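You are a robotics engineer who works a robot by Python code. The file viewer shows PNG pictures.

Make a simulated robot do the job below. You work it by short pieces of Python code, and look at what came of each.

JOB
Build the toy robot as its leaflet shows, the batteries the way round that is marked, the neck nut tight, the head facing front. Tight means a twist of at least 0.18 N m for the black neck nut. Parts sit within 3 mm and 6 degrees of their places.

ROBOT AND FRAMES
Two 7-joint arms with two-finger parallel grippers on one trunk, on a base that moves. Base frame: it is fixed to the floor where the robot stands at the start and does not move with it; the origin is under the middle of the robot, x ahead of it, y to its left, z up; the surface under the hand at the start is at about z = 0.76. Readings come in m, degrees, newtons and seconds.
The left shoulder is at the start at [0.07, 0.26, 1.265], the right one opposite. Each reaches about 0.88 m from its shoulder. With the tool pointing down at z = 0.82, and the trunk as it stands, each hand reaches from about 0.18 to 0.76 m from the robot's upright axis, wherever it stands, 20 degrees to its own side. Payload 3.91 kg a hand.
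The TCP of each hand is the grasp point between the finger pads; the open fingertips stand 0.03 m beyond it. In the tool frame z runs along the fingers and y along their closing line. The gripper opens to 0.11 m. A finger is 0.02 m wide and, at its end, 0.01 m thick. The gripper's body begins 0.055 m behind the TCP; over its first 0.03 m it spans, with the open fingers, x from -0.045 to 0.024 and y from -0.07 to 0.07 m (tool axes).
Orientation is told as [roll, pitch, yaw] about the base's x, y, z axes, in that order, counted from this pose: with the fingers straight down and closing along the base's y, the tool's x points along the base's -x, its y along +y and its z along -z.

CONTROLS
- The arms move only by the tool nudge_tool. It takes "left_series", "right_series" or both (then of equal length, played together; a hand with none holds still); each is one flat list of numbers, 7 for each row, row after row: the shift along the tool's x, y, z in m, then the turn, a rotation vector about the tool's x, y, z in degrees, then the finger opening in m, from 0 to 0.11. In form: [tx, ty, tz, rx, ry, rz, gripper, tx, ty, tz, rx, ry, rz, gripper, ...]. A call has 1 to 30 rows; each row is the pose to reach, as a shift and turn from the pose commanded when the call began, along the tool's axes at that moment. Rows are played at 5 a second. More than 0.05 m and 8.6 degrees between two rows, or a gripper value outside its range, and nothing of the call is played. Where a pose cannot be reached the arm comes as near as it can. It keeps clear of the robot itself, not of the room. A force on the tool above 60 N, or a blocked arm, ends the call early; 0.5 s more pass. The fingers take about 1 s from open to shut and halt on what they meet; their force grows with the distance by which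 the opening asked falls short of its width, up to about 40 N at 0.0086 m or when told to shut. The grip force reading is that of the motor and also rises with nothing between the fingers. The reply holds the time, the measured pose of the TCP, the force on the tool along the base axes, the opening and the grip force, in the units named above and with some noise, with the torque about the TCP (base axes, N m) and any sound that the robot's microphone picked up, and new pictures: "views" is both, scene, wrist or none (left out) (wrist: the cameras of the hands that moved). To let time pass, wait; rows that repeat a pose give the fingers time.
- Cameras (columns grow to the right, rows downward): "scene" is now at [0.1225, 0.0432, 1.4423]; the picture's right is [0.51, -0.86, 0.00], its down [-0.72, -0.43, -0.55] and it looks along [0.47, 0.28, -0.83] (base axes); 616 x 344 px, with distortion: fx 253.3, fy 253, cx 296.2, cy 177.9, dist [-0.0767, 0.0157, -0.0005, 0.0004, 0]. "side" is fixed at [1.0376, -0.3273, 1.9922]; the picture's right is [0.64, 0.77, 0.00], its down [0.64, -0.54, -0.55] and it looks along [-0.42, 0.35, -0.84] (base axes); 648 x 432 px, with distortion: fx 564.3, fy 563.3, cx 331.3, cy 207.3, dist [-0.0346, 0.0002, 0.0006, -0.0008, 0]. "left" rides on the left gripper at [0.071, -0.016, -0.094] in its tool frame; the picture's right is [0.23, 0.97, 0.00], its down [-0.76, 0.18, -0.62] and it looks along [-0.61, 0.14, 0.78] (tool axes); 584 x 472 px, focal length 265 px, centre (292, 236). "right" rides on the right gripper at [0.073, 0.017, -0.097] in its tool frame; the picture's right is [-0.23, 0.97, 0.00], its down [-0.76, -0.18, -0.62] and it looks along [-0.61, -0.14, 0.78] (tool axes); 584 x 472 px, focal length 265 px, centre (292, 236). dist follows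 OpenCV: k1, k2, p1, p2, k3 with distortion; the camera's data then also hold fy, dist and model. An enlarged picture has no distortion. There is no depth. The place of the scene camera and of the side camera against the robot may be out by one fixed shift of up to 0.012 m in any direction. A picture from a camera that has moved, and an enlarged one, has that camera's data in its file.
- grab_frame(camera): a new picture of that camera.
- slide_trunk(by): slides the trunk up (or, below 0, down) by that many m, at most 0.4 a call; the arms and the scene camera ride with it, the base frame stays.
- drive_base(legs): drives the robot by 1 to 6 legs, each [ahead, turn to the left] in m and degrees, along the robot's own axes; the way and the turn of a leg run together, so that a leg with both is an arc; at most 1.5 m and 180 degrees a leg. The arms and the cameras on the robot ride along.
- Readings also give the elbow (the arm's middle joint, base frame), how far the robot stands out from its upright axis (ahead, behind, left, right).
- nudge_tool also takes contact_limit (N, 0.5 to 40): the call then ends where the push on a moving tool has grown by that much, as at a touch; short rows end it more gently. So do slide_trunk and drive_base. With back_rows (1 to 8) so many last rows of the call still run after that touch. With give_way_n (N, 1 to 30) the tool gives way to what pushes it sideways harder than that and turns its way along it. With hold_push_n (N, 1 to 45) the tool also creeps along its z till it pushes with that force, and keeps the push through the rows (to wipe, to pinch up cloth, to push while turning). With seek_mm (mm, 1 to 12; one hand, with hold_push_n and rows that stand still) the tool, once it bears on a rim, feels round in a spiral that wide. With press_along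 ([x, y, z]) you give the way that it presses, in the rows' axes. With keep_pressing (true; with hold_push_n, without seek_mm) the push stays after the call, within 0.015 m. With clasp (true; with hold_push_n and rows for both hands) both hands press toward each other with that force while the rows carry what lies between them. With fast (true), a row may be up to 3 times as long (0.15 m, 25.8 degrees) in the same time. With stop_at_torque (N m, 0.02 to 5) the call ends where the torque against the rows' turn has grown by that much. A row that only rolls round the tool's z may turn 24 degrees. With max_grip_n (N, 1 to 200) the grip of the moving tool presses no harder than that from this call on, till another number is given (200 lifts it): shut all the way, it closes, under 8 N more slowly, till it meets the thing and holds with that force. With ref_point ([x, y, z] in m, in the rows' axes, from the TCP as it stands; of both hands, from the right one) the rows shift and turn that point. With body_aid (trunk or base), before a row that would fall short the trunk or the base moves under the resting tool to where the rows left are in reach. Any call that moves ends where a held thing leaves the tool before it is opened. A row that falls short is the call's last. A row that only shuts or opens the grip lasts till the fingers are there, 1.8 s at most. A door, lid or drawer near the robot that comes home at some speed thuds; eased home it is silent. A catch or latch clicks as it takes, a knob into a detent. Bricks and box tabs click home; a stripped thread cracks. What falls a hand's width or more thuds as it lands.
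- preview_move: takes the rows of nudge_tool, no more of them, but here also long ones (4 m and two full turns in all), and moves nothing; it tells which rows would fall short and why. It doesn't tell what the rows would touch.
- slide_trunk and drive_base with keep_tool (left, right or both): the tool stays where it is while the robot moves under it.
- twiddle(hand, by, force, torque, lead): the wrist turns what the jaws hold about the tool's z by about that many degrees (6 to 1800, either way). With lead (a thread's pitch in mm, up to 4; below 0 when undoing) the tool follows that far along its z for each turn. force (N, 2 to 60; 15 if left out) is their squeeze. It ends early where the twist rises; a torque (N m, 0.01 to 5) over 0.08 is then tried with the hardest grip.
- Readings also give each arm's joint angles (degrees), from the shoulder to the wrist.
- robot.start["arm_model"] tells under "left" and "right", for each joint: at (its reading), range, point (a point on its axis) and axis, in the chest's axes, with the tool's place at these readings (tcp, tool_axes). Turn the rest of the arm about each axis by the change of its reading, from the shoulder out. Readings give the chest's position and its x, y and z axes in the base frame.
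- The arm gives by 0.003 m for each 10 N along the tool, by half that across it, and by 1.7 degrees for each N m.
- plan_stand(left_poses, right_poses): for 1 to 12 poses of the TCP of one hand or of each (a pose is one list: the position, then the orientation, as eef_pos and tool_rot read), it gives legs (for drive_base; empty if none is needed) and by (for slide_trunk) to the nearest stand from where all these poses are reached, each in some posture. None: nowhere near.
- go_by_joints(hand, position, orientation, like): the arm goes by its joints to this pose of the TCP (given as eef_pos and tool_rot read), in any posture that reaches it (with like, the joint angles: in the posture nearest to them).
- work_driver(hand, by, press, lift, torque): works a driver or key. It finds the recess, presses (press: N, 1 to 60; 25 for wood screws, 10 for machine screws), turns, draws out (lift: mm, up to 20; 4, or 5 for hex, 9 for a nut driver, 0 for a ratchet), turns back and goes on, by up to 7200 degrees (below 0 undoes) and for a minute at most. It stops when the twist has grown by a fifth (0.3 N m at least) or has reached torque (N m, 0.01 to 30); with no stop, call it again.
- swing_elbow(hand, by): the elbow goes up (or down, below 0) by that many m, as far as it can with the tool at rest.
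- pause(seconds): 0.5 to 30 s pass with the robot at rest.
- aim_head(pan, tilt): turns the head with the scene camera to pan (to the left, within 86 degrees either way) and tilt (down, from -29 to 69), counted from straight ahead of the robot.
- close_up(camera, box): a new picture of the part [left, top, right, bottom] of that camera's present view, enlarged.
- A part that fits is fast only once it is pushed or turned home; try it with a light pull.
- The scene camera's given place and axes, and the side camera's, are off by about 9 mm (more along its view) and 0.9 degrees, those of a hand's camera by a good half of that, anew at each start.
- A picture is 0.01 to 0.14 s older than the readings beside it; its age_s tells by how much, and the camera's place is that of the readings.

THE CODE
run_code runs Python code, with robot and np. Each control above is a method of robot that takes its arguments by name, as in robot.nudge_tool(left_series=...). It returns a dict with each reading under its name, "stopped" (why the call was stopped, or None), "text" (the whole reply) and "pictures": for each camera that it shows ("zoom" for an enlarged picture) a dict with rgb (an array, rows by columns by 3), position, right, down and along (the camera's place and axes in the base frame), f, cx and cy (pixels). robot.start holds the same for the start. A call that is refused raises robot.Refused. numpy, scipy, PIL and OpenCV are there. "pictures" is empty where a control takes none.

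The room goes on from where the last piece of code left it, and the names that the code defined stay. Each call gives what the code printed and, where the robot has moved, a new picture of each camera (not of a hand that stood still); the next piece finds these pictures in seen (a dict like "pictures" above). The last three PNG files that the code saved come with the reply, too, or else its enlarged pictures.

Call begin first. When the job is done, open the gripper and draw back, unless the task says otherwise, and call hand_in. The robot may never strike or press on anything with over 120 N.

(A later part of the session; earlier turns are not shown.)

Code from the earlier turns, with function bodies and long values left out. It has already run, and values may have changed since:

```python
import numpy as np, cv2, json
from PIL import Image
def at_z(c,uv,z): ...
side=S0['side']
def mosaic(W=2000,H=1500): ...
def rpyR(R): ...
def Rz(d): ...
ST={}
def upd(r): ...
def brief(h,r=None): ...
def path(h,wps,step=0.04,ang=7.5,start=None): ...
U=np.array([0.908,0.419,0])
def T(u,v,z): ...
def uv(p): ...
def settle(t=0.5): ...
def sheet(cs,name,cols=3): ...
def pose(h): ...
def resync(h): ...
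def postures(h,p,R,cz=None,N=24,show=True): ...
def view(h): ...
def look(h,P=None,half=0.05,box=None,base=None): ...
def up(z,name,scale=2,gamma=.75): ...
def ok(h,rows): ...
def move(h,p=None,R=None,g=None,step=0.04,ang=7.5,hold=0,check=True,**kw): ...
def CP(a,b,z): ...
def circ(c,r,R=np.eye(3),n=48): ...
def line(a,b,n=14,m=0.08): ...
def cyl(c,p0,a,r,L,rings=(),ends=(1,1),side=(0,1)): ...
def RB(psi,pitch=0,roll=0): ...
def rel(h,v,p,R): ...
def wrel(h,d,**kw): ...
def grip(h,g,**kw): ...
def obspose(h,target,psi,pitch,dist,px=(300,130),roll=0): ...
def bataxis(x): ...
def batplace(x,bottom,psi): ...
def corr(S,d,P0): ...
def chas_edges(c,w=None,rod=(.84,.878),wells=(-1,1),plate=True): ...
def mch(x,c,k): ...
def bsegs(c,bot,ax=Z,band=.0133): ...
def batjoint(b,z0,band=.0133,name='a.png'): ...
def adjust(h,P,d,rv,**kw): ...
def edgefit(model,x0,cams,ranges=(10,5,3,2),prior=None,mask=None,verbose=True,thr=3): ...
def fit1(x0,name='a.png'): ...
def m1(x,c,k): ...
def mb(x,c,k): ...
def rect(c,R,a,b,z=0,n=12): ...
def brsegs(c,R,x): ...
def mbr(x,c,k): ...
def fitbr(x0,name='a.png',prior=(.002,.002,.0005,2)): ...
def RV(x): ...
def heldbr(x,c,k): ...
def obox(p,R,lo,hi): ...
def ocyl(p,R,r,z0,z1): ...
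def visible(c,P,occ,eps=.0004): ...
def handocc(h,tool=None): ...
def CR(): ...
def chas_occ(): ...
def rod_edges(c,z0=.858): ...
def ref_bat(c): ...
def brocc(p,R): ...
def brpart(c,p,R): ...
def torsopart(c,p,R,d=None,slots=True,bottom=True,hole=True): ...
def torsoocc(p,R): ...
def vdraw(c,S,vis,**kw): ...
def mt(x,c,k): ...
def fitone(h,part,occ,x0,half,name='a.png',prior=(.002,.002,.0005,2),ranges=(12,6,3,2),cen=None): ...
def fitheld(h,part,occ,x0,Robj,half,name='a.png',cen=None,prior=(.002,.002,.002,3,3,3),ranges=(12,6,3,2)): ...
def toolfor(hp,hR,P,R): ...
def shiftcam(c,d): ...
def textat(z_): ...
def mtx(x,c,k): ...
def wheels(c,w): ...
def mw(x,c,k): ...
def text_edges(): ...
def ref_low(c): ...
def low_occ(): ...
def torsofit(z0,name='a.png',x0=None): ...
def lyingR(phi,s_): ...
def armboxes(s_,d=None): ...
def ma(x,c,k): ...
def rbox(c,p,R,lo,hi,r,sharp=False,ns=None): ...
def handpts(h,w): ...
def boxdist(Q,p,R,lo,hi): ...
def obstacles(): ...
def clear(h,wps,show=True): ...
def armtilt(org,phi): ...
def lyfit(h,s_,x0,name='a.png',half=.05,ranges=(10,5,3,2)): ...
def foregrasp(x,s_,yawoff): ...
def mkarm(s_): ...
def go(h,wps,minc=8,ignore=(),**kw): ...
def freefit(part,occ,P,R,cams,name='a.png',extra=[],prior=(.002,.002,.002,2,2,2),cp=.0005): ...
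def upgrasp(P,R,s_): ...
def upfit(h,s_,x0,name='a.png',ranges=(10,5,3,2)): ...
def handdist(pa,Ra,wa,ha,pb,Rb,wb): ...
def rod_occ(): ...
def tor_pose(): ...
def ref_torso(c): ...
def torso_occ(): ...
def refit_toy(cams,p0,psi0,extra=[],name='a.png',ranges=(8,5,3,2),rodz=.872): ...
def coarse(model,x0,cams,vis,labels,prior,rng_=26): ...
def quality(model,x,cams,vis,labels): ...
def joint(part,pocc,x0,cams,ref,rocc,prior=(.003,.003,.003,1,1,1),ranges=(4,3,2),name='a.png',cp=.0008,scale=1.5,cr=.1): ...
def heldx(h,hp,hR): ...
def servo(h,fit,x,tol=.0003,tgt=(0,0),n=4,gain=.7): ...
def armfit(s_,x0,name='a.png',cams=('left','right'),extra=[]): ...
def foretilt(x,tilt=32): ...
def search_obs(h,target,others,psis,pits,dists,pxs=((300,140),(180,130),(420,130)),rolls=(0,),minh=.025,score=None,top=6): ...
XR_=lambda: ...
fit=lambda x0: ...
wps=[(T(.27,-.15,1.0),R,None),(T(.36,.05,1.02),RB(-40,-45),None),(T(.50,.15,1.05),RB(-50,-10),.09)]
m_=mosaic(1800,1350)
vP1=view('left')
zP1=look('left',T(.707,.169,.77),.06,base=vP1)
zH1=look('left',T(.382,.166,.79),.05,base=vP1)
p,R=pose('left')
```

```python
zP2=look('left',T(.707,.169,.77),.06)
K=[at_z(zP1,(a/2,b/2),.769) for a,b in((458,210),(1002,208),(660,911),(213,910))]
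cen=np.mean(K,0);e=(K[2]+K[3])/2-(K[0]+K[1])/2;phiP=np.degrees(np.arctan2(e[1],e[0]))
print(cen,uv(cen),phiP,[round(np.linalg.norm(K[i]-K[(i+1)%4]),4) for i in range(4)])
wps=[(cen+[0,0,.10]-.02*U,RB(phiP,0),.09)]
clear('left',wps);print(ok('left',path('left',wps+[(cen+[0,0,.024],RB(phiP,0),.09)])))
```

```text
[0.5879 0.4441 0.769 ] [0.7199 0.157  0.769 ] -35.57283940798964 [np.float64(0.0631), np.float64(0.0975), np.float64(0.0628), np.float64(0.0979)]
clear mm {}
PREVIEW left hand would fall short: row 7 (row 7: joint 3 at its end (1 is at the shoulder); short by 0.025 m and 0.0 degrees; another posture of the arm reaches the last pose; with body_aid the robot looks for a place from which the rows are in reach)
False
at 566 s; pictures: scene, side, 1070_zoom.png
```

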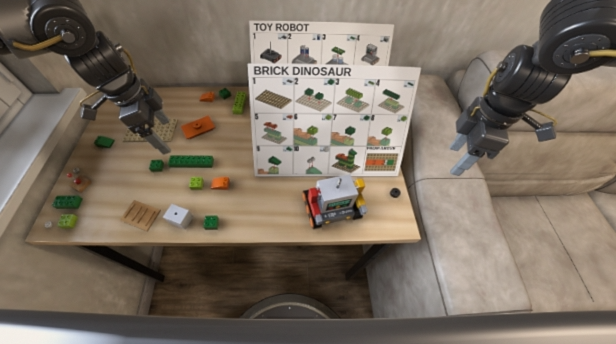

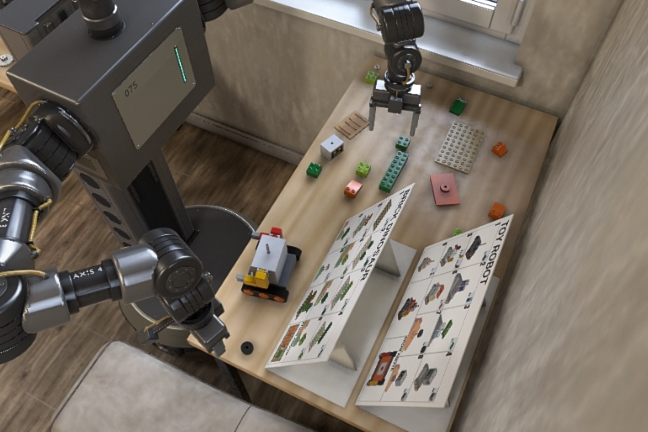

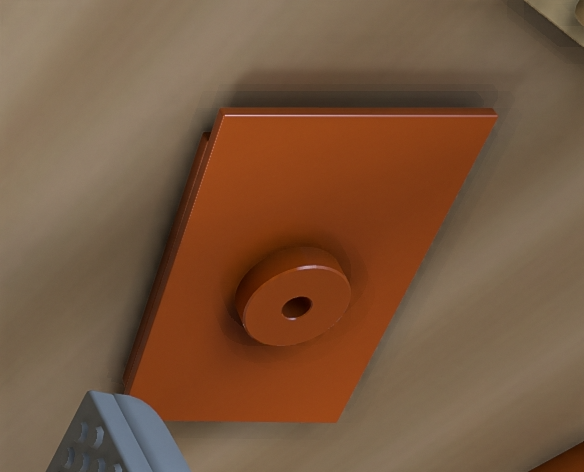

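```python
for pit in(0,-10,-20):
    R=RB(phiP,pit);pg=np.r_[cen[:2],.762+.01*abs(np.sin(np.radians(pit)))]-.03*R[:,2]
    print('pit',pit,ok('left',path('left',[(pg+[0,0,.07],R,.09),(pg,R,.09)])));o=postures('left',pg,R,N=16)
    print(' hover');o=postures('left',pg+[0,0,.08],R,N=16)
```

```text
PREVIEW left hand would fall short: row 6, 7 (row 6: joint 3 at its end (1 is at the shoulder); short by 0.024 m and 0.0 degrees; another posture of the arm reaches the last pose; with body_aid the robot looks for a place from which the rows are in reach)
pit 0 False
   [ 60.   8.   2.  26. -34. -86. -33.] mg 24 elbow uvz [0.42 0.17 1.03] j5 [0.65 0.19 0.99]
 hover
   [ 65.   8.  12.  30. -54. -99. -17.] mg 16 elbow uvz [0.43 0.17 1.06] j5 [0.66 0.21 1.05]
   [  60.    3.   -8.   42.   36. -104.  -93.] mg 11 elbow uvz [0.42 0.13 1.03] j5 [0.66 0.12 1.04]
   [  57.    4.    7.   48.  -14. -105.  -52.] mg 10 elbow uvz [0.41 0.14 1.01] j5 [0.65 0.17 1.04]
pit -10 True
   [ 59.  12.   8.  27. -52. -79. -21.] mg 25 elbow uvz [0.42 0.19 1.03] j5 [0.64 0.24 0.98]
   [  57.   -0.   13.   37.   40.  -88. -106.] mg 23 elbow uvz [0.41 0.12 1.01] j5 [0.65 0.14 0.99]
   [  83.   14. -129.   27.  -51.   36.   62.] mg 18 elbow uvz [0.45 0.18 1.12] j5 [0.67 0.16 1.05]
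 hover
   [  92.   18. -121.   38.  -62.   30.   59.] mg 22 elbow uvz [0.45 0.21 1.18] j5 [0.68 0.17 1.13]
   [  60.    6.   26.   40.  -59. -102.  -19.] mg 13 elbow uvz [0.42 0.17 1.03] j5 [0.65 0.24 1.03]
   [  58.    3.    0.   48.   45. -104. -105.] mg 11 elbow uvz [0.42 0.13 1.01] j5 [0.65 0.14 1.04]
   [  55.    2.   21.   54.  -24. -105.  -50.] mg 10 elbow uvz [0.41 0.14 1.  ] j5 [0.63 0.2  1.03]
   [ 96.   3. 144.  42.  57.  33. 158.] mg 3 elbow uvz [0.46 0.15 1.2 ] j5 [0.66 0.23 1.12]
pit -20 True
   [  80.   23. -107.   35.  -54.   24.   52.] mg 30 elbow uvz [0.44 0.24 1.12] j5 [0.66 0.21 1.05]
   [ 57.  14.  13.  27. -62. -72. -16.] mg 22 elbow uvz [0.41 0.21 1.02] j5 [0.63 0.28 0.97]
   [  54.   -1.   24.   45.   38.  -90. -111.] mg 22 elbow uvz [0.4  0.12 0.99] j5 [0.63 0.16 0.98]
   [ 84.   8. 145.  31.  58.  21. 159.] mg 2 elbow uvz [0.45 0.18 1.13] j5 [0.65 0.26 1.03]
 hover
   [  89.   28. -108.   48.  -58.   23.   58.] mg 26 elbow uvz [0.43 0.27 1.17] j5 [0.66 0.22 1.12]
   [  56.    1.   39.   53.  -47. -104.  -38.] mg 11 elbow uvz [0.41 0.14 1.  ] j5 [0.62 0.24 1.01]
   [  54.    2.   13.   56.   38. -105. -104.] mg 10 elbow uvz [0.4  0.13 0.99] j5 [0.63 0.17 1.04]
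   [ 94.   3. 133.  42.  68.  15. 162.] mg 10 elbow uvz [0.46 0.16 1.19] j5 [0.66 0.26 1.12]
at 566 s; pictures: scene, side
```

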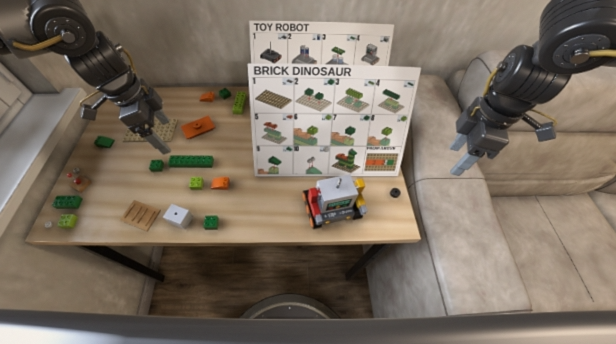

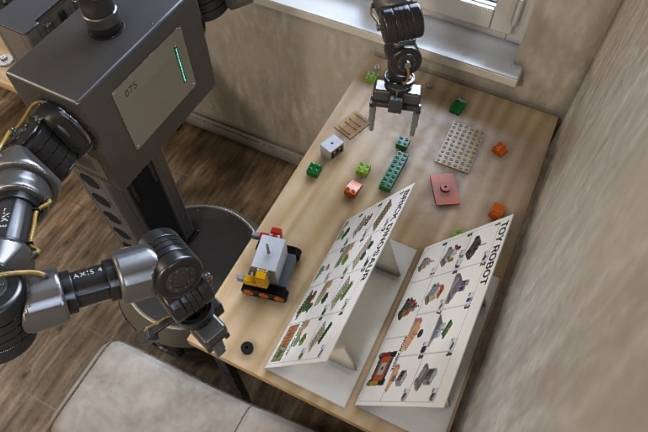

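```python
PIT=-10;R=RB(phiP,PIT);pg=np.r_[cen[:2],.7637]-.03*R[:,2]
go('left',[(pg+[0,0,.07],R,.09),(pg+[0,0,.035],R,.09)]);settle()
vP3=view('left');zP3=look('left',cen,.065,base=vP3)
# plate frame: origin at top-face centre, x = short axis (a), y = long axis (b)
PD=dict(W=.0315,L=.049,t=.003,Ll=.040,Wl=.0315,hl=.009,rb=.012,hb=.008,rh=.0036)
def platepart(c,p,R,d=None):
    d=d or PD;Lf=lambda a,b,n=12: line(p+R@np.array(a),p+R@np.array(b),n,.05)
    S=rect(p,R,d['W'],d['L'],n=16)+[Lf((-d['W'],j*d['L'],-d['t']),(d['W'],j*d['L'],-d['t']),12) for j in(-1,1)]
    S+=[Lf((i*d['Wl'],-d['Ll'],-d['hl']),(i*d['Wl'],d['Ll'],-d['hl']),14) for i in(-1,1)]
    S+=[Lf((i*d['Wl'],j*d['Ll'],-d['hl']),(i*d['Wl'],j*d['Ll'],-d['t']),3) for i in(-1,1) for j in(-1,1)]
    S+=cyl(c,p,R[:,2],d['rb'],d['hb'],ends=(1,2))+[circ(p+R[:,2]*d['hb'],d['rh'],R,20)[:-1]]
    return S
def plateocc(p,R):
    d=PD;return [obox(p,R,(-d['W'],-d['L'],-d['t']),(d['W'],d['L'],0)),ocyl(p,R,d['rb'],0,d['hb'])]+[obox(p,R,(min(i*.0285,i*d['Wl']),-d['Ll'],-d['hl']),(max(i*.0285,i*d['Wl']),d['Ll'],0)) for i in(-1,1)]
sheet([vdraw(c,platepart(c,cen,Rz(phiP+90)),visible(c,np.concatenate(platepart(c,cen,Rz(phiP+90))),plateocc(cen,Rz(phiP+90)),eps=.0002),scale=1.5,gamma=.75) for c in(zP1,zP2,zP3)],'a.png',2)
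```

```text
clear mm {}
left [0.5839, 0.4471, 0.8289] [0.0, -9.6, -36.0] F [-0.1, -0.4, -0.6] M [0.02, -0.04, 0.04] w 0.0903 gf 0.1 j [87.1, 15.7, -123.5, 31.4, -58.7, 32.5, 57.7] stop None ["left joints allow a turn about the tool's z of: [250.0, -120.0]"]
at 569 s; pictures: scene, left, side, a.png
```

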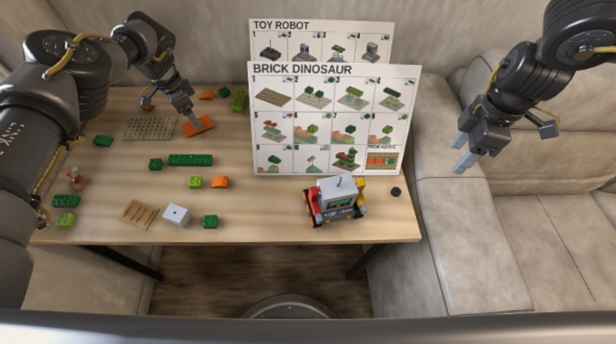

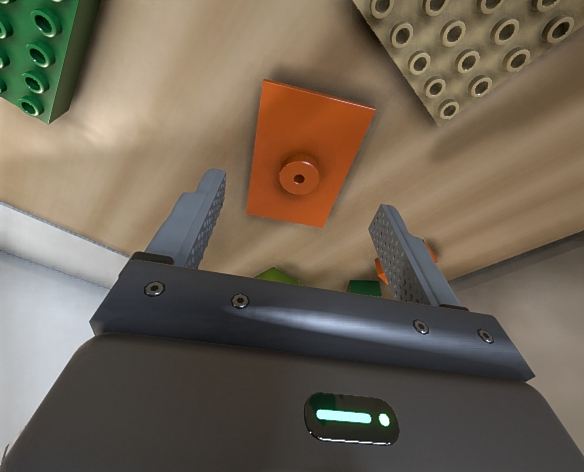

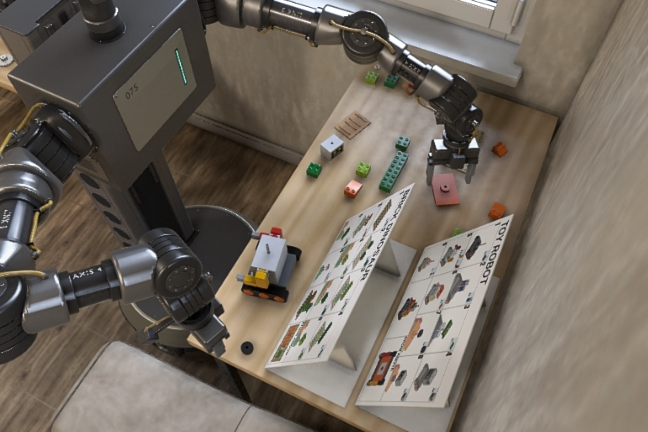

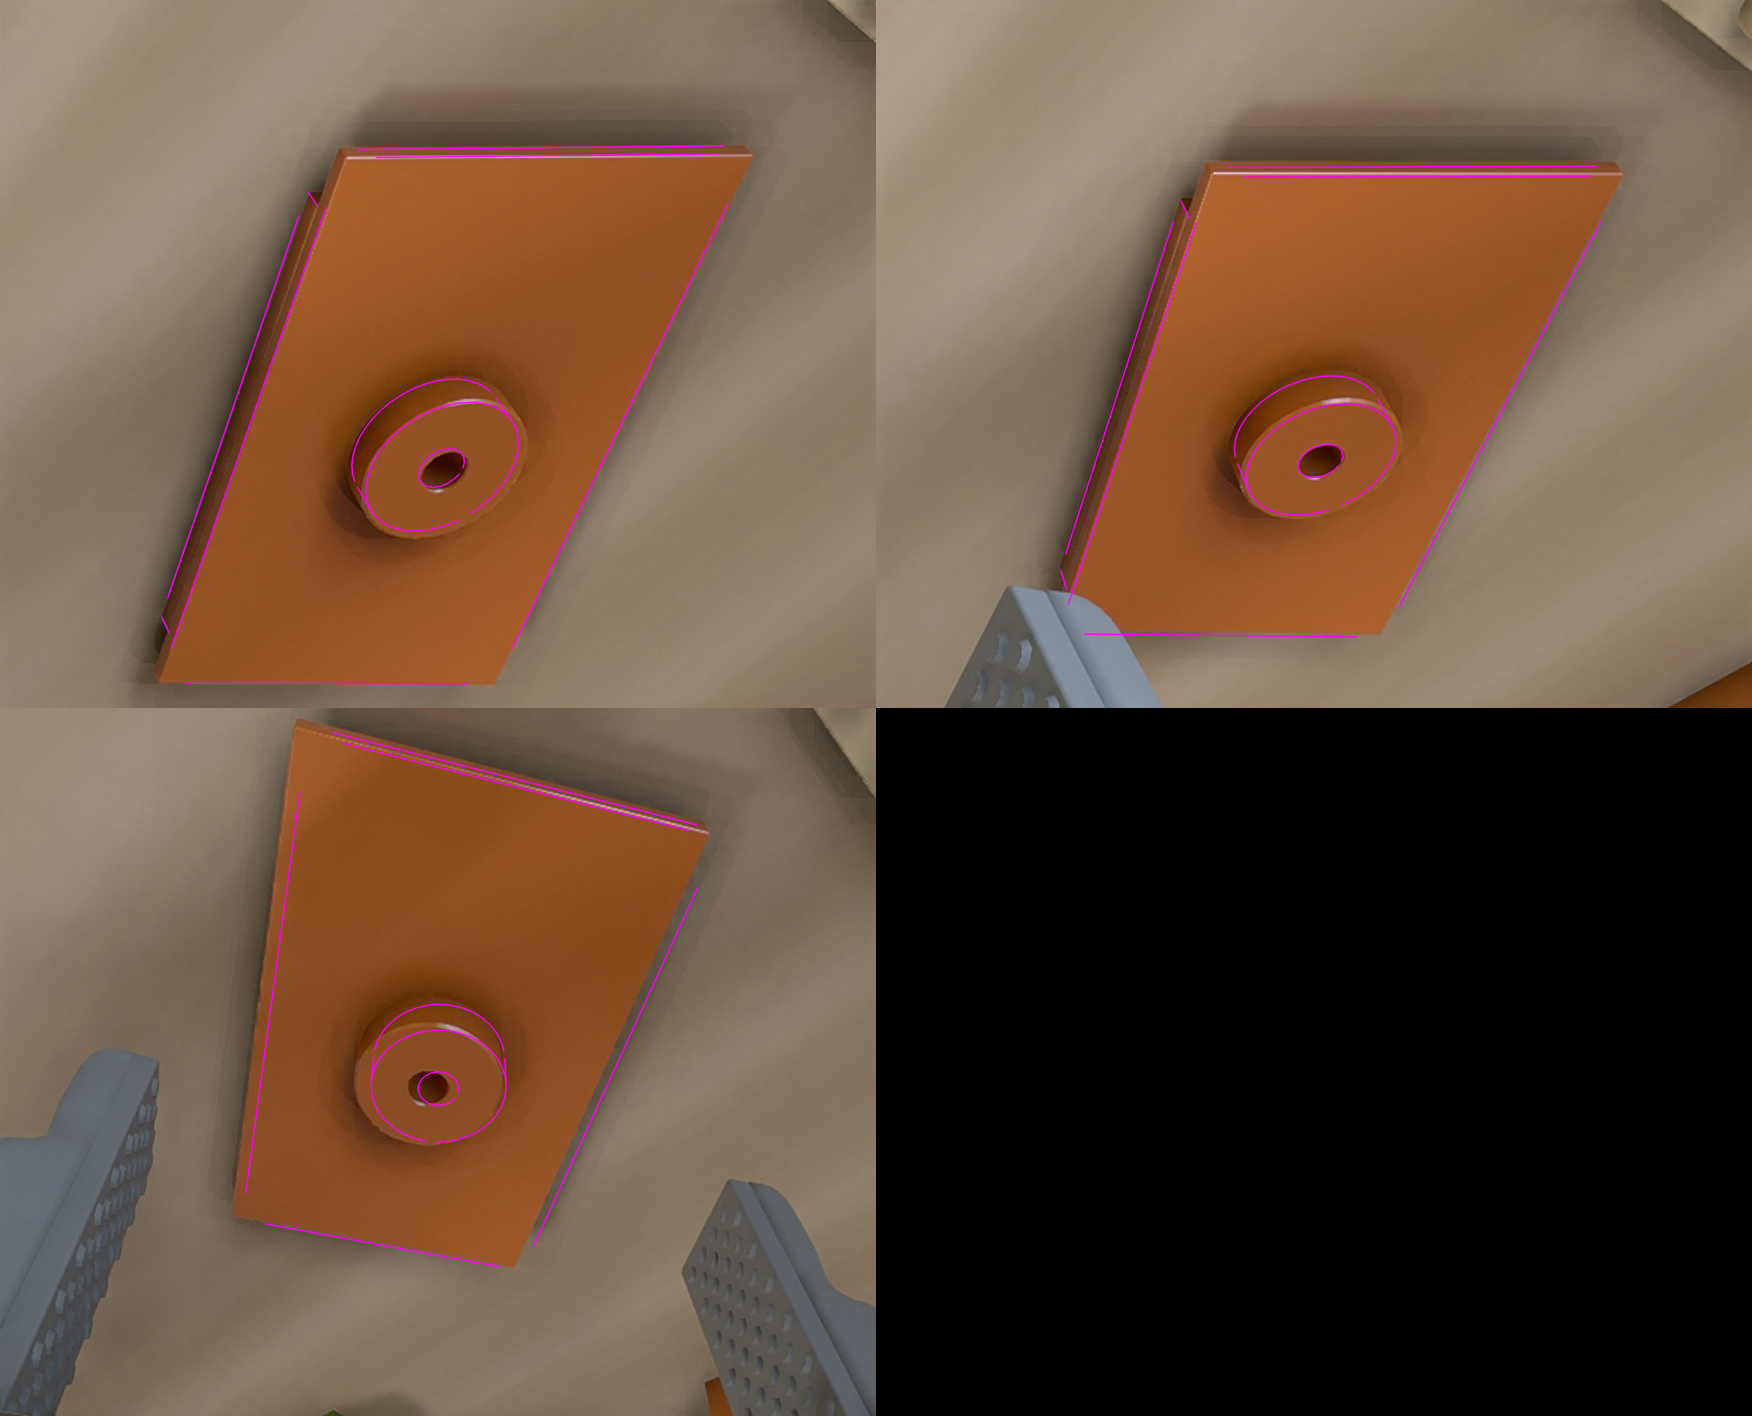

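```python
PK=['W','L','t','Ll','hl','rb','hb','rh'];cams=[zP1,zP2,zP3];PD['rb']=.0128
def mp(x,c,k):
    d=dict(PD);d.update(zip(PK,x[4:12]));d['Wl']=d['W']
    return corr(platepart(c,x[:3],Rz(x[3]),d),x[12+3*k:15+3*k],0)
x0=np.r_[cen,phiP+90,[PD[k] for k in PK],np.zeros(9)]
vis=[visible(c,np.concatenate(mp(x0,c,k)),plateocc(cen,Rz(phiP+90))+handocc('left',c['tool']),eps=.0002) for k,c in enumerate(cams)]
xp=edgefit(mp,x0,cams,ranges=(10,6,3,2),prior=[.003]*3+[3]+[.001]*8+[.0008]*9,mask=lambda k,q,P:vis[k])
sheet([vdraw(c,mp(xp,c,k),vis[k],scale=1.5,gamma=.75) for k,c in enumerate(cams)],'a.png',2)
print(dict(zip(PK,np.round(xp[4:12]*1000,2))))
```

```text
fit [ 0.5863  0.4438  0.77   54.2422  0.0314  0.0489  0.0001  0.0403  0.0085
  0.0129  0.0088  0.0034  0.0004  0.0003  0.0006  0.      0.0004 -0.0003
 -0.0005 -0.0008 -0.0002] med px 0.24 n 600
{'W': np.float64(31.41), 'L': np.float64(48.86), 't': np.float64(0.12), 'Ll': np.float64(40.32), 'hl': np.float64(8.49), 'rb': np.float64(12.93), 'hb': np.float64(8.82), 'rh': np.float64(3.45)}
at 569 s; pictures: a.png
```

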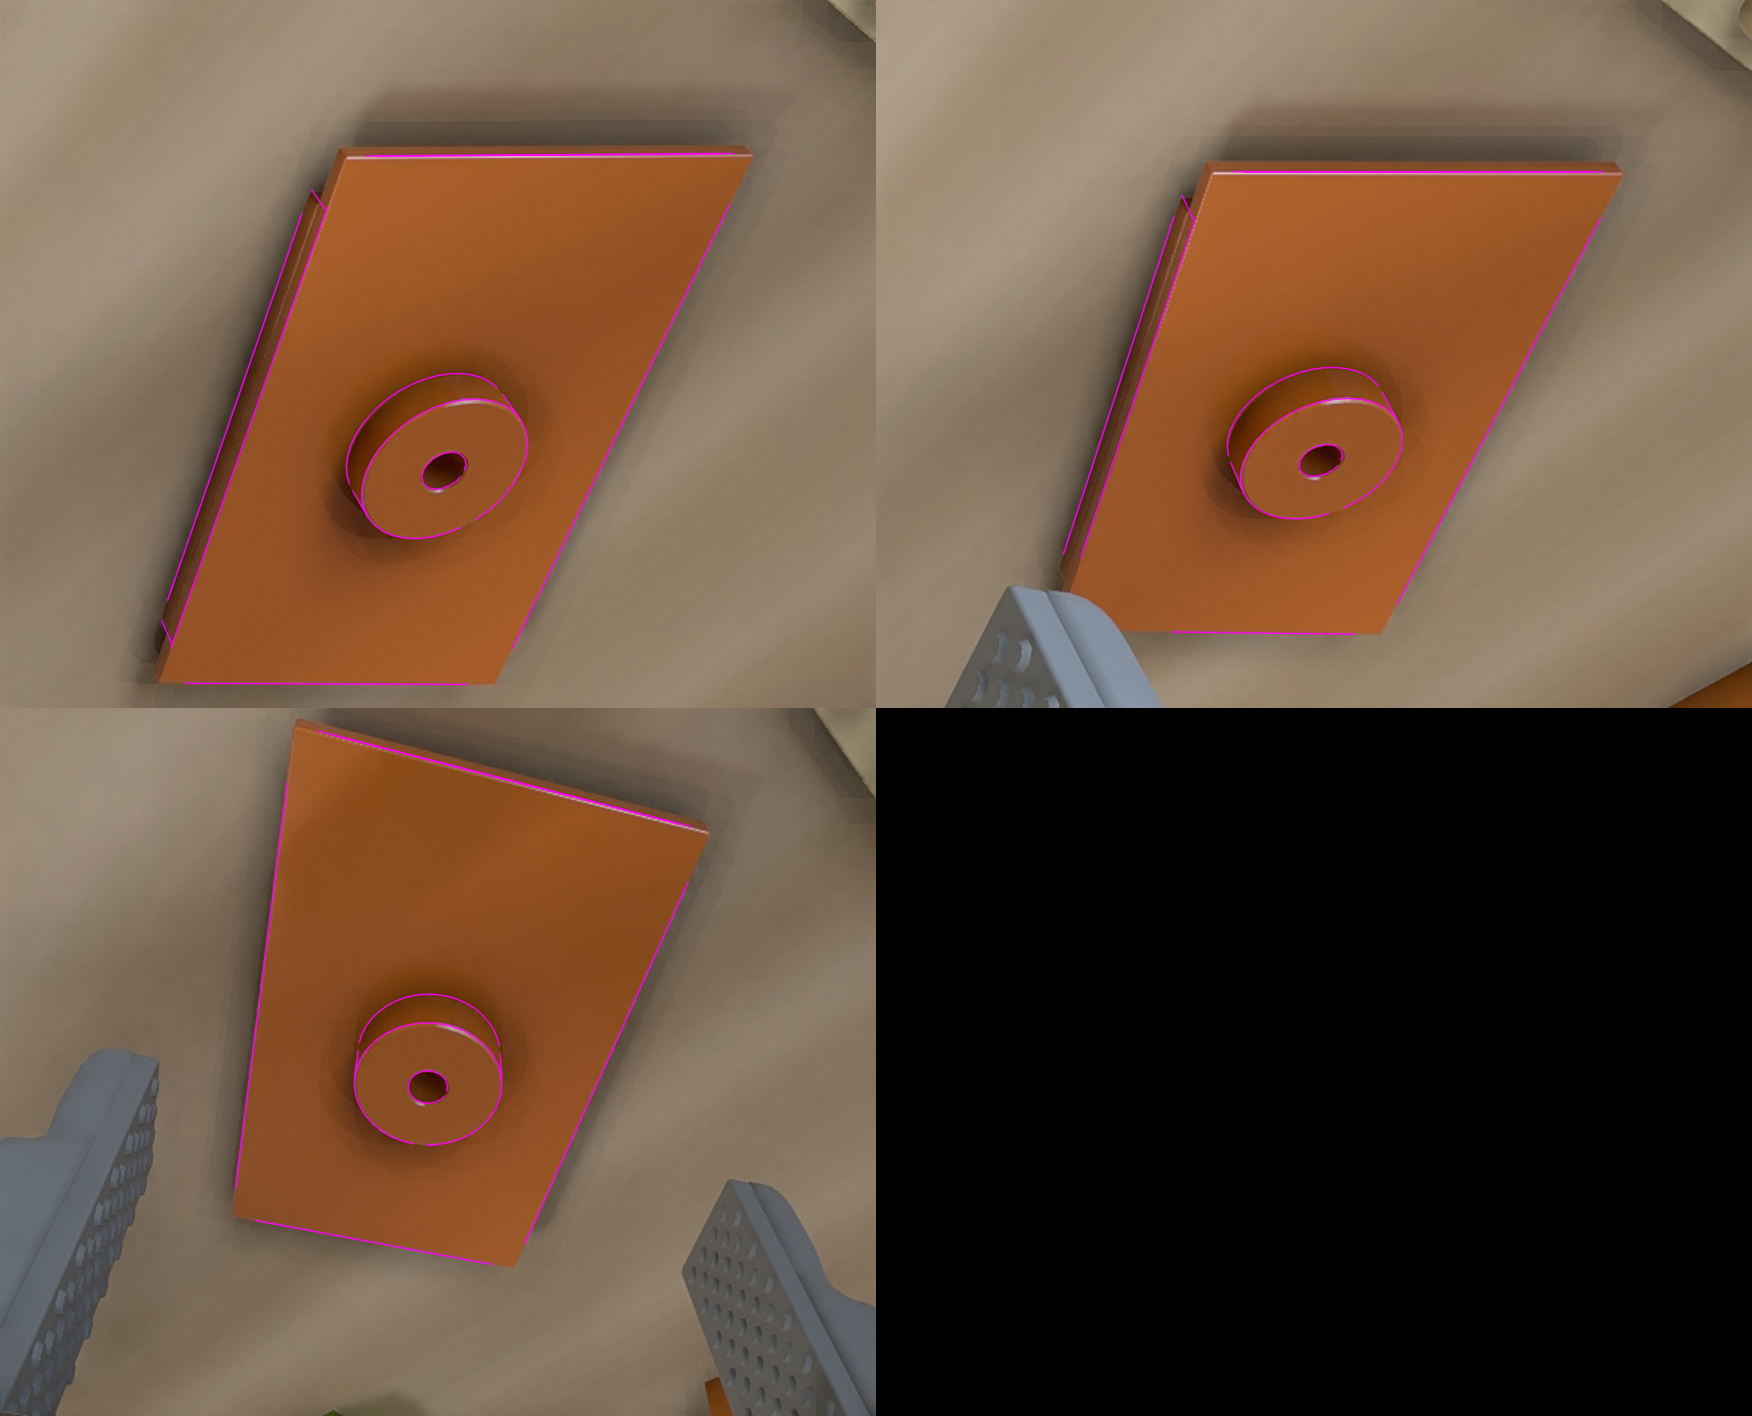

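```python
PD.update(W=.03145,Wl=.03145,L=.0489,t=.003,Ll=.0402,hl=.0088,rb=.01295,hb=.0089,rh=.00345)
xq=np.r_[xp[:3]+xp[18:21],xp[3]]
def pfit(h,x0,name='a.png',ranges=(6,4,2)): return fitone(h,platepart,plateocc,np.array(x0),.068,name=name,ranges=ranges)
xq,v=pfit('left',xq)
def plategrasp(xq):
    R=RB(xq[3]-90,PIT);tip=np.r_[xq[:2],xq[2]-.0088+.0034];return tip-.03*R[:,2]+.001*R[:,0]*0,R
pg,Rg=plategrasp(xq);p1,R1=rel('left',v,pg,Rg)
clear('left',[(p1,R1,.078)])
move('left',p1+[0,0,.013],R1,.078,step=.01);settle()
x_=xq.copy();xq,v=fitone('left',platepart,plateocc,xq,.068,ranges=(12,8,4,2))
```

```text
fit [ 0.5858  0.443   0.7697 54.3527] med px 0.21 n 187
 in tool [ 0.006  -0.0027  0.0586] yaw diff 90.26
clear mm {'table': 3}
left [0.5808, 0.447, 0.8071] [0.1, -10.4, -35.6] F [0.6, -0.5, -0.5] M [0.01, 0.01, -0.03] w 0.0783 gf 0.0 j [84.9, 16.6, -121.2, 32.4, -57.1, 29.8, 58.2] stop None ["left joints allow a turn about the tool's z of: [250.0, -130.0]"]
fit [ 0.5864  0.4444  0.7693 54.1827] med px 0.24 n 188
 in tool [0.0014 0.0014 0.0382] yaw diff 89.75
at 571 s; pictures: scene, left, side, a.png
```

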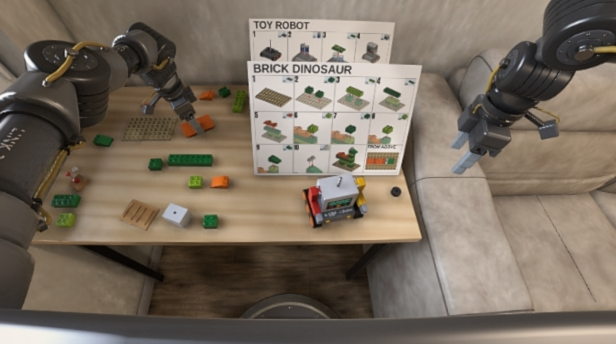

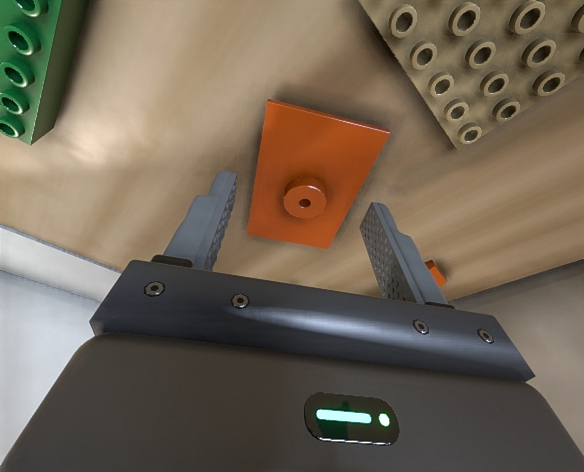

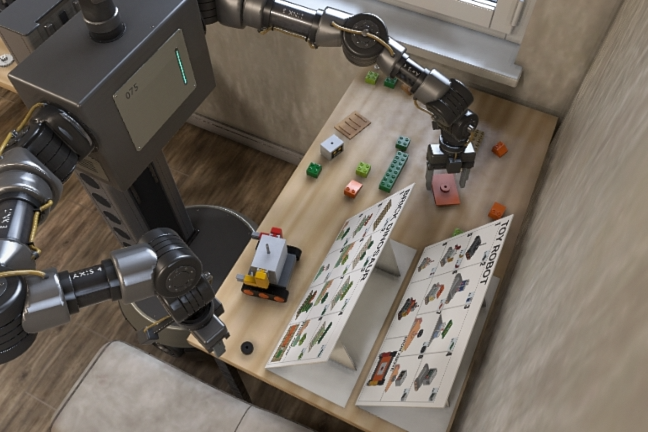

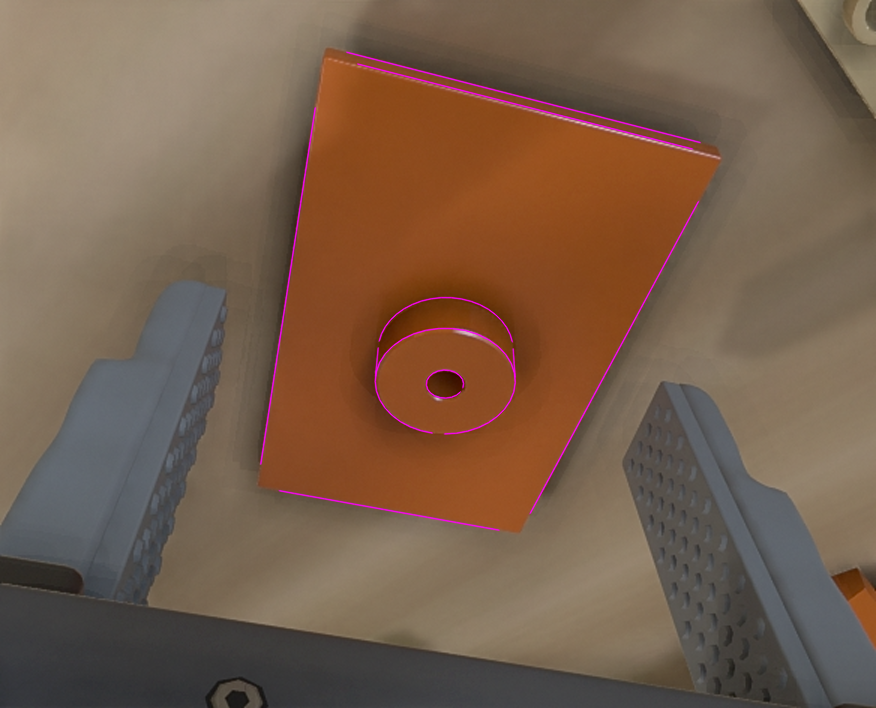

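```python
pg,Rg=plategrasp(xq);p1,R1=rel('left',v,pg,Rg)
r=move('left',p1,R1,.078,step=.003,contact_limit=3);settle()
xq,v=fitone('left',platepart,plateocc,xq,.068,ranges=(12,8,4,2))
pt,Rt=v['tool'];hp0=Rt.T@(xq[:3]-pt);hR0=Rt.T@Rz(xq[3])
print('tip z over table',(pt+.03*Rt[:,2])[2]-(xq[2]-.0088))
if abs(hp0[1])<.002:
    grip('left',0,max_grip_n=25);settle()
    wrel('left',(0,0,.03),step=.01);settle()
    hp,hR=fitheld('left',platepart,plateocc,np.r_[hp0,0,0,0],hR0,.068,ranges=(8,5,3,2))
```

```text
left [0.5808, 0.4477, 0.7938] [-0.2, -9.8, -35.5] F [-0.1, -1.2, -0.3] M [-0.05, -0.02, -0.02] w 0.0783 gf 0.0 j [83.0, 14.1, -124.5, 27.5, -55.7, 33.3, 58.1] stop None ["left joints allow a turn about the tool's z of: [250.0, -120.0]"]
fit [ 0.5866  0.4449  0.7698 54.1228] med px 0.24 n 192
 in tool [-0.0014  0.0011  0.0241] yaw diff 89.71
tip z over table 0.0027587994948709005
left [0.582, 0.4456, 0.7932] [0.0, -9.6, -36.0] F [-0.03, -0.01, 0.02] M [0.02, -0.03, 0.01] w 0.0627 gf 23.7 j [83.0, 13.7, -125.3, 26.8, -55.5, 34.1, 58.0] stop None ["left joints allow a turn about the tool's z of: [250.0, -120.0]"]
left [0.5811, 0.4471, 0.8231] [0.0, -9.6, -36.0] F [-0.2, 0.0, 0.2] M [0.0, -0.02, 0.02] w 0.0627 gf 22.7 j [86.4, 16.0, -122.1, 31.6, -59.2, 31.2, 57.3] stop None ["left joints allow a turn about the tool's z of: [250.0, -130.0]"]
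fit [-0.002   0.0001  0.0244 -0.383  -0.0446 -0.475 ] med px 0.29 n 175
at 576 s; pictures: scene, left, side, a.png
```

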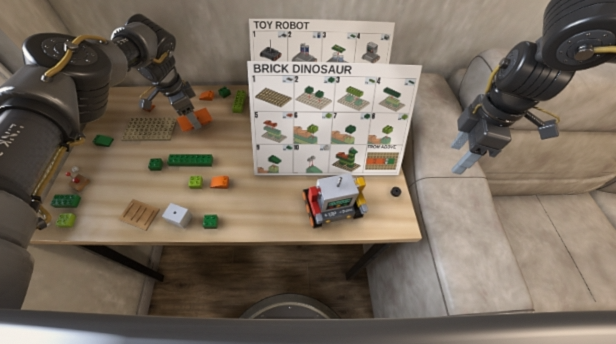

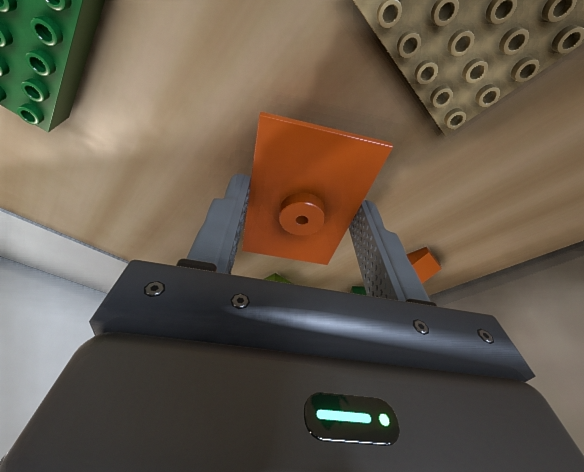

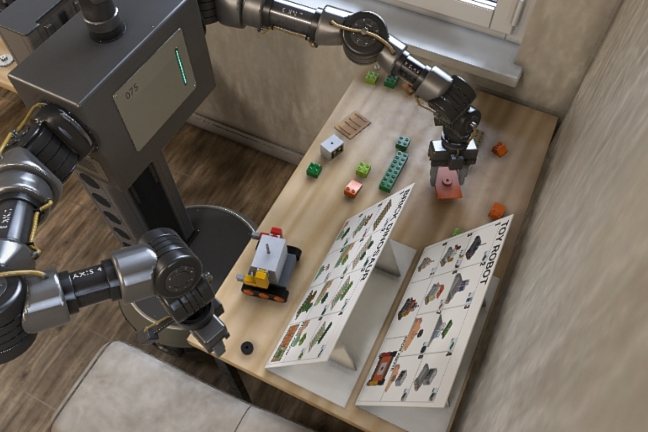

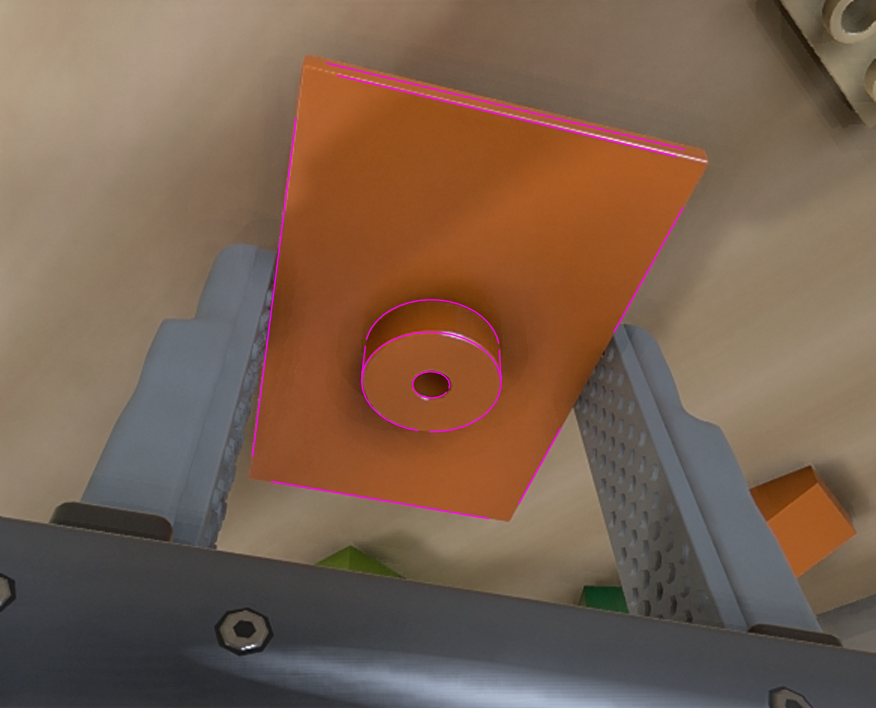

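```python
def platepart(c,p,R,d=None):
    d=d or PD;Lf=lambda a,b,n=12: line(p+R@np.array(a),p+R@np.array(b),n,.05);cam=R.T@(c['position']-p);S=[]
    up_=cam[2]>0
    for j in(-1,1):
        near=cam[1]*j>d['L'];zz_=-d['t'] if near==up_ else 0
        S.append(Lf((-d['W'],j*d['L'],zz_),(d['W'],j*d['L'],zz_),16))
        near=cam[0]*j>d['W']
        S.append(Lf((j*d['W'],-d['Ll'],-d['hl']),(j*d['W'],d['Ll'],-d['hl']),20) if near and up_ else Lf((j*d['W'],-d['L'],0),(j*d['W'],d['L'],0),20))
    S+=cyl(c,p,R[:,2],d['rb'],d['hb'],ends=(1,2))+[circ(p+R[:,2]*d['hb'],d['rh'],R,20)[:-1]]
    return S
hp,hR=fitheld('left',platepart,plateocc,np.r_[hp0[0],0,hp0[2],0,0,0],hR0,.068,ranges=(8,5,3,2),name='b.png')
p,R=pose('left')
go('left',[(p+[0,0,.05],R,None),(T(.50,.12,.90),RB(-50,-10),None)]);settle()
r=upd(robot.slide_trunk(by=1.385-ST['chest position'][2]));settle();resync('left');resync('right');brief('left');brief('right');print(ST['chest position'])
pi_,Ri_=toolfor(hp,hR,CP(0,0,.925),CR());print(pi_,rpyR(Ri_))
o=postures('left',pi_,Ri_,N=12)
wps=[(T(.43,0,1.0),Ri_,None),(pi_+[0,0,.02],Ri_,None)]
clear('left',wps);print(ok('left',path('left',wps+[(pi_-[0,0,.055],Ri_,None)])))
```

```text
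fit [-0.0013 -0.      0.0236  0.0784 -0.1583 -0.4791] med px 0.23 n 173
clear mm {}
left [0.4025, 0.3198, 0.8989] [0.1, -9.9, -50.1] F [0.0, -0.3, -0.5] M [-0.04, 0.03, -0.01] w 0.0627 gf 24.1 j [96.1, 45.9, -104.2, 113.1, -69.5, 1.0, 83.9] stop None ["left joints allow a turn about the tool's z of: [260.0, -90.0]"]
left [0.4031, 0.3204, 1.1004] [0.1, -10.0, -50.0] F [0.4, 0.01, -0.53] M [-0.01, 0.02, 0.03] w 0.0627 gf 24.0 j [95.8, 46.0, -103.1, 113.0, -70.4, 1.2, 83.8] stop None []
right [0.61, -0.2691, 1.181] [0.2, 0.4, 95.1] F [0.14, -0.51, 0.22] M [-0.01, -0.02, -0.02] w 0.06 gf 0.1 j [121.2, 49.4, -122.5, 120.1, -73.7, 13.3, 84.6] stop None []
[0.0591, -0.1205, 1.3807]
[ 0.4877 -0.0451  0.9481] [  0.0428  -9.6223 -53.9292]
   [  76.   -9. -107.   82.  -64.  -14.  103.] mg 14 elbow uvz [0.43 0.02 1.28] j5 [ 0.43 -0.2   1.21]
   [  15.  -18.  -39.   89.    5. -105.  -40.] mg 5 elbow uvz [ 0.19 -0.02  1.05] j5 [ 0.36 -0.17  1.11]
clear mm {}
True
at 583 s; pictures: scene, right, left, side, b.png
```

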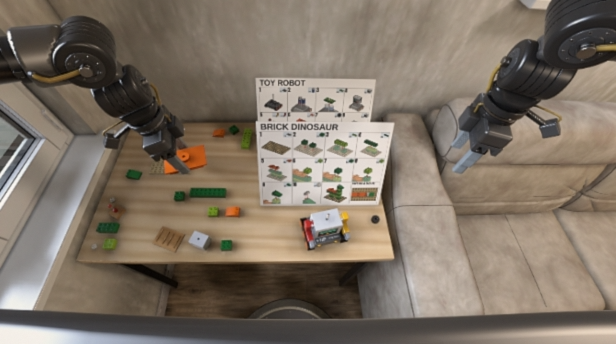

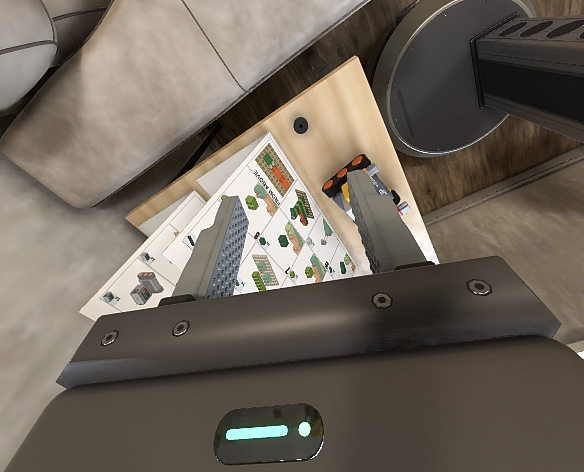

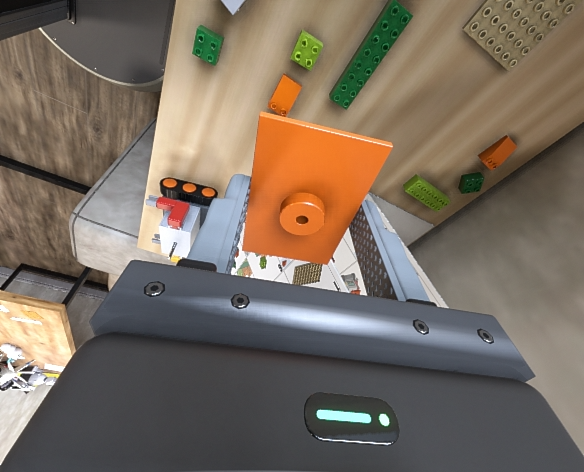

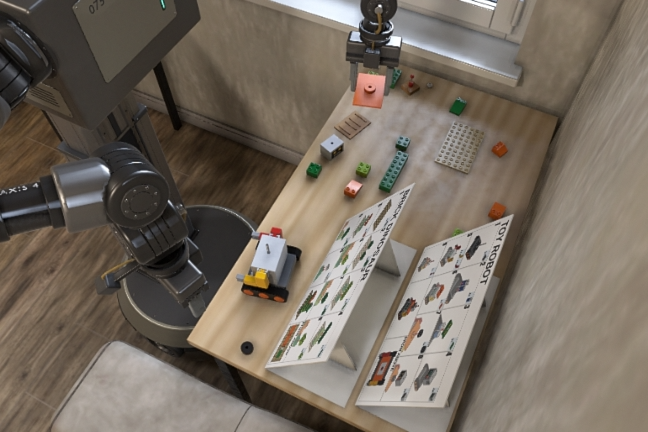

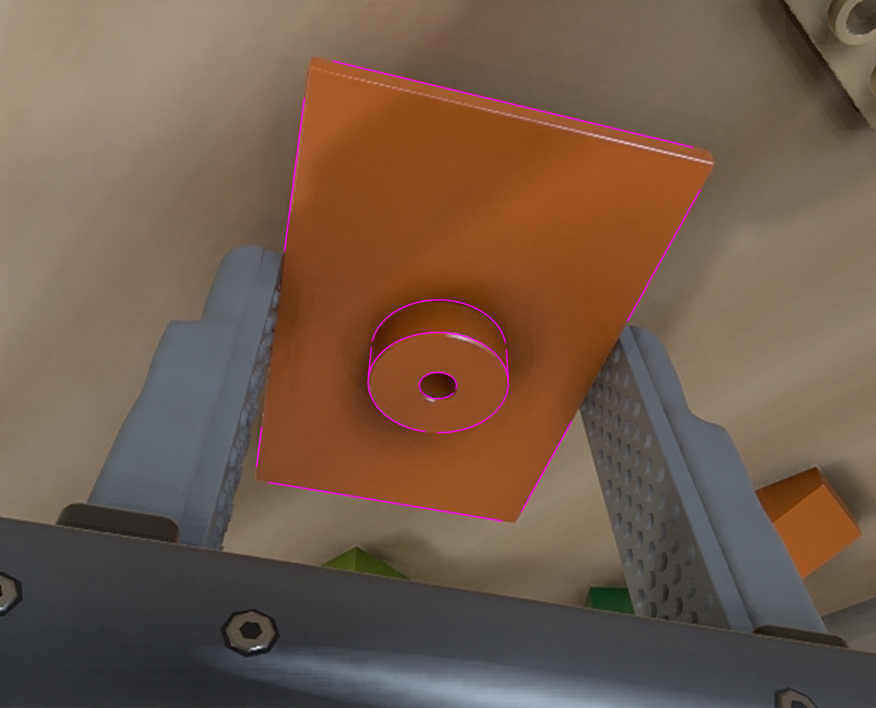

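```python
go('left',wps);settle()
others=[(pi_+[0,0,.02],Ri_,.063),(pi_-[0,0,.055],Ri_,.08)]
res=search_obs('right',CP(0,0,.885),others,range(40,131,10),(-30,-40,-50,-60),(.2,.24,.28),pxs=((300,140),(200,130),(400,130)),score=lambda c:(abs(c[0])+.5*abs(c[1]))/(c@c)*(1 if c[2]>.03 else .5))
for i,(pO,RO,q) in enumerate(res):
    w=[(pO-.05*RO[:,2]+[0,0,.03],RO,None),(pO,RO,None)]
    print(i,uv(pO),clear('right',w,show=False),ok('right',path('right',w)))
```

```text
clear mm {}
left [0.4871, -0.0441, 0.9654] [0.0, -9.5, -53.8] F [0.5, 0.8, 0.1] M [0.0, -0.01, 0.03] w 0.0627 gf 23.9 j [76.0, -9.1, -104.5, 83.2, -66.8, -14.8, 103.9] stop None ["left joints allow a turn about the tool's z of: [300.0, -70.0]"]
4.59 (50, -60, 0.24, (400, 130), 0) hd 0.025 cam [-0.204 -0.12   0.038] [ 11.  55. -81. 122.  38. -29.  31.] elb [ 0.1  -0.69  1.15]
4.59 (80, -60, 0.2, (400, 130), 0) hd 0.026 cam [-0.098 -0.172  0.032] [ 36.  55. -86. 105.   0.  -4.  48.] elb [ 0.2  -0.69  1.19]
4.47 (60, -60, 0.24, (400, 130), 0) hd 0.036 cam [-0.181 -0.154  0.038] [ 21.  59. -86. 118.  25. -21.  42.] elb [ 0.13 -0.71  1.18]
4.27 (60, -50, 0.24, (400, 130), 0) hd 0.027 cam [-0.171 -0.149  0.077] [ 30.  60. -85. 124.   9. -35.  52.] elb [ 0.16 -0.71  1.2 ]
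4.21 (70, -60, 0.24, (400, 130), 0) hd 0.045 cam [-0.151 -0.183  0.038] [ 29.  61. -86. 113.  12. -10.  47.] elb [ 0.16 -0.71  1.2 ]
4.01 (70, -50, 0.24, (400, 130), 0) hd 0.035 cam [-0.143 -0.177  0.077] [ -2.  42. -19. 118. -44. -26.  45.] elb [ 0.08 -0.64  1.1 ]
0 [ 0.3711 -0.3689  0.9372] {} True
1 [ 0.4498 -0.3425  0.9309] {} True
2 [ 0.3925 -0.3765  0.9372] {} True
3 [ 0.4011 -0.3704  0.9537] {'obody': 27} True
4 [ 0.4148 -0.3802  0.9372] {} True
5 [ 0.4223 -0.3727  0.9537] {} True
at 586 s; pictures: scene, left, side
```

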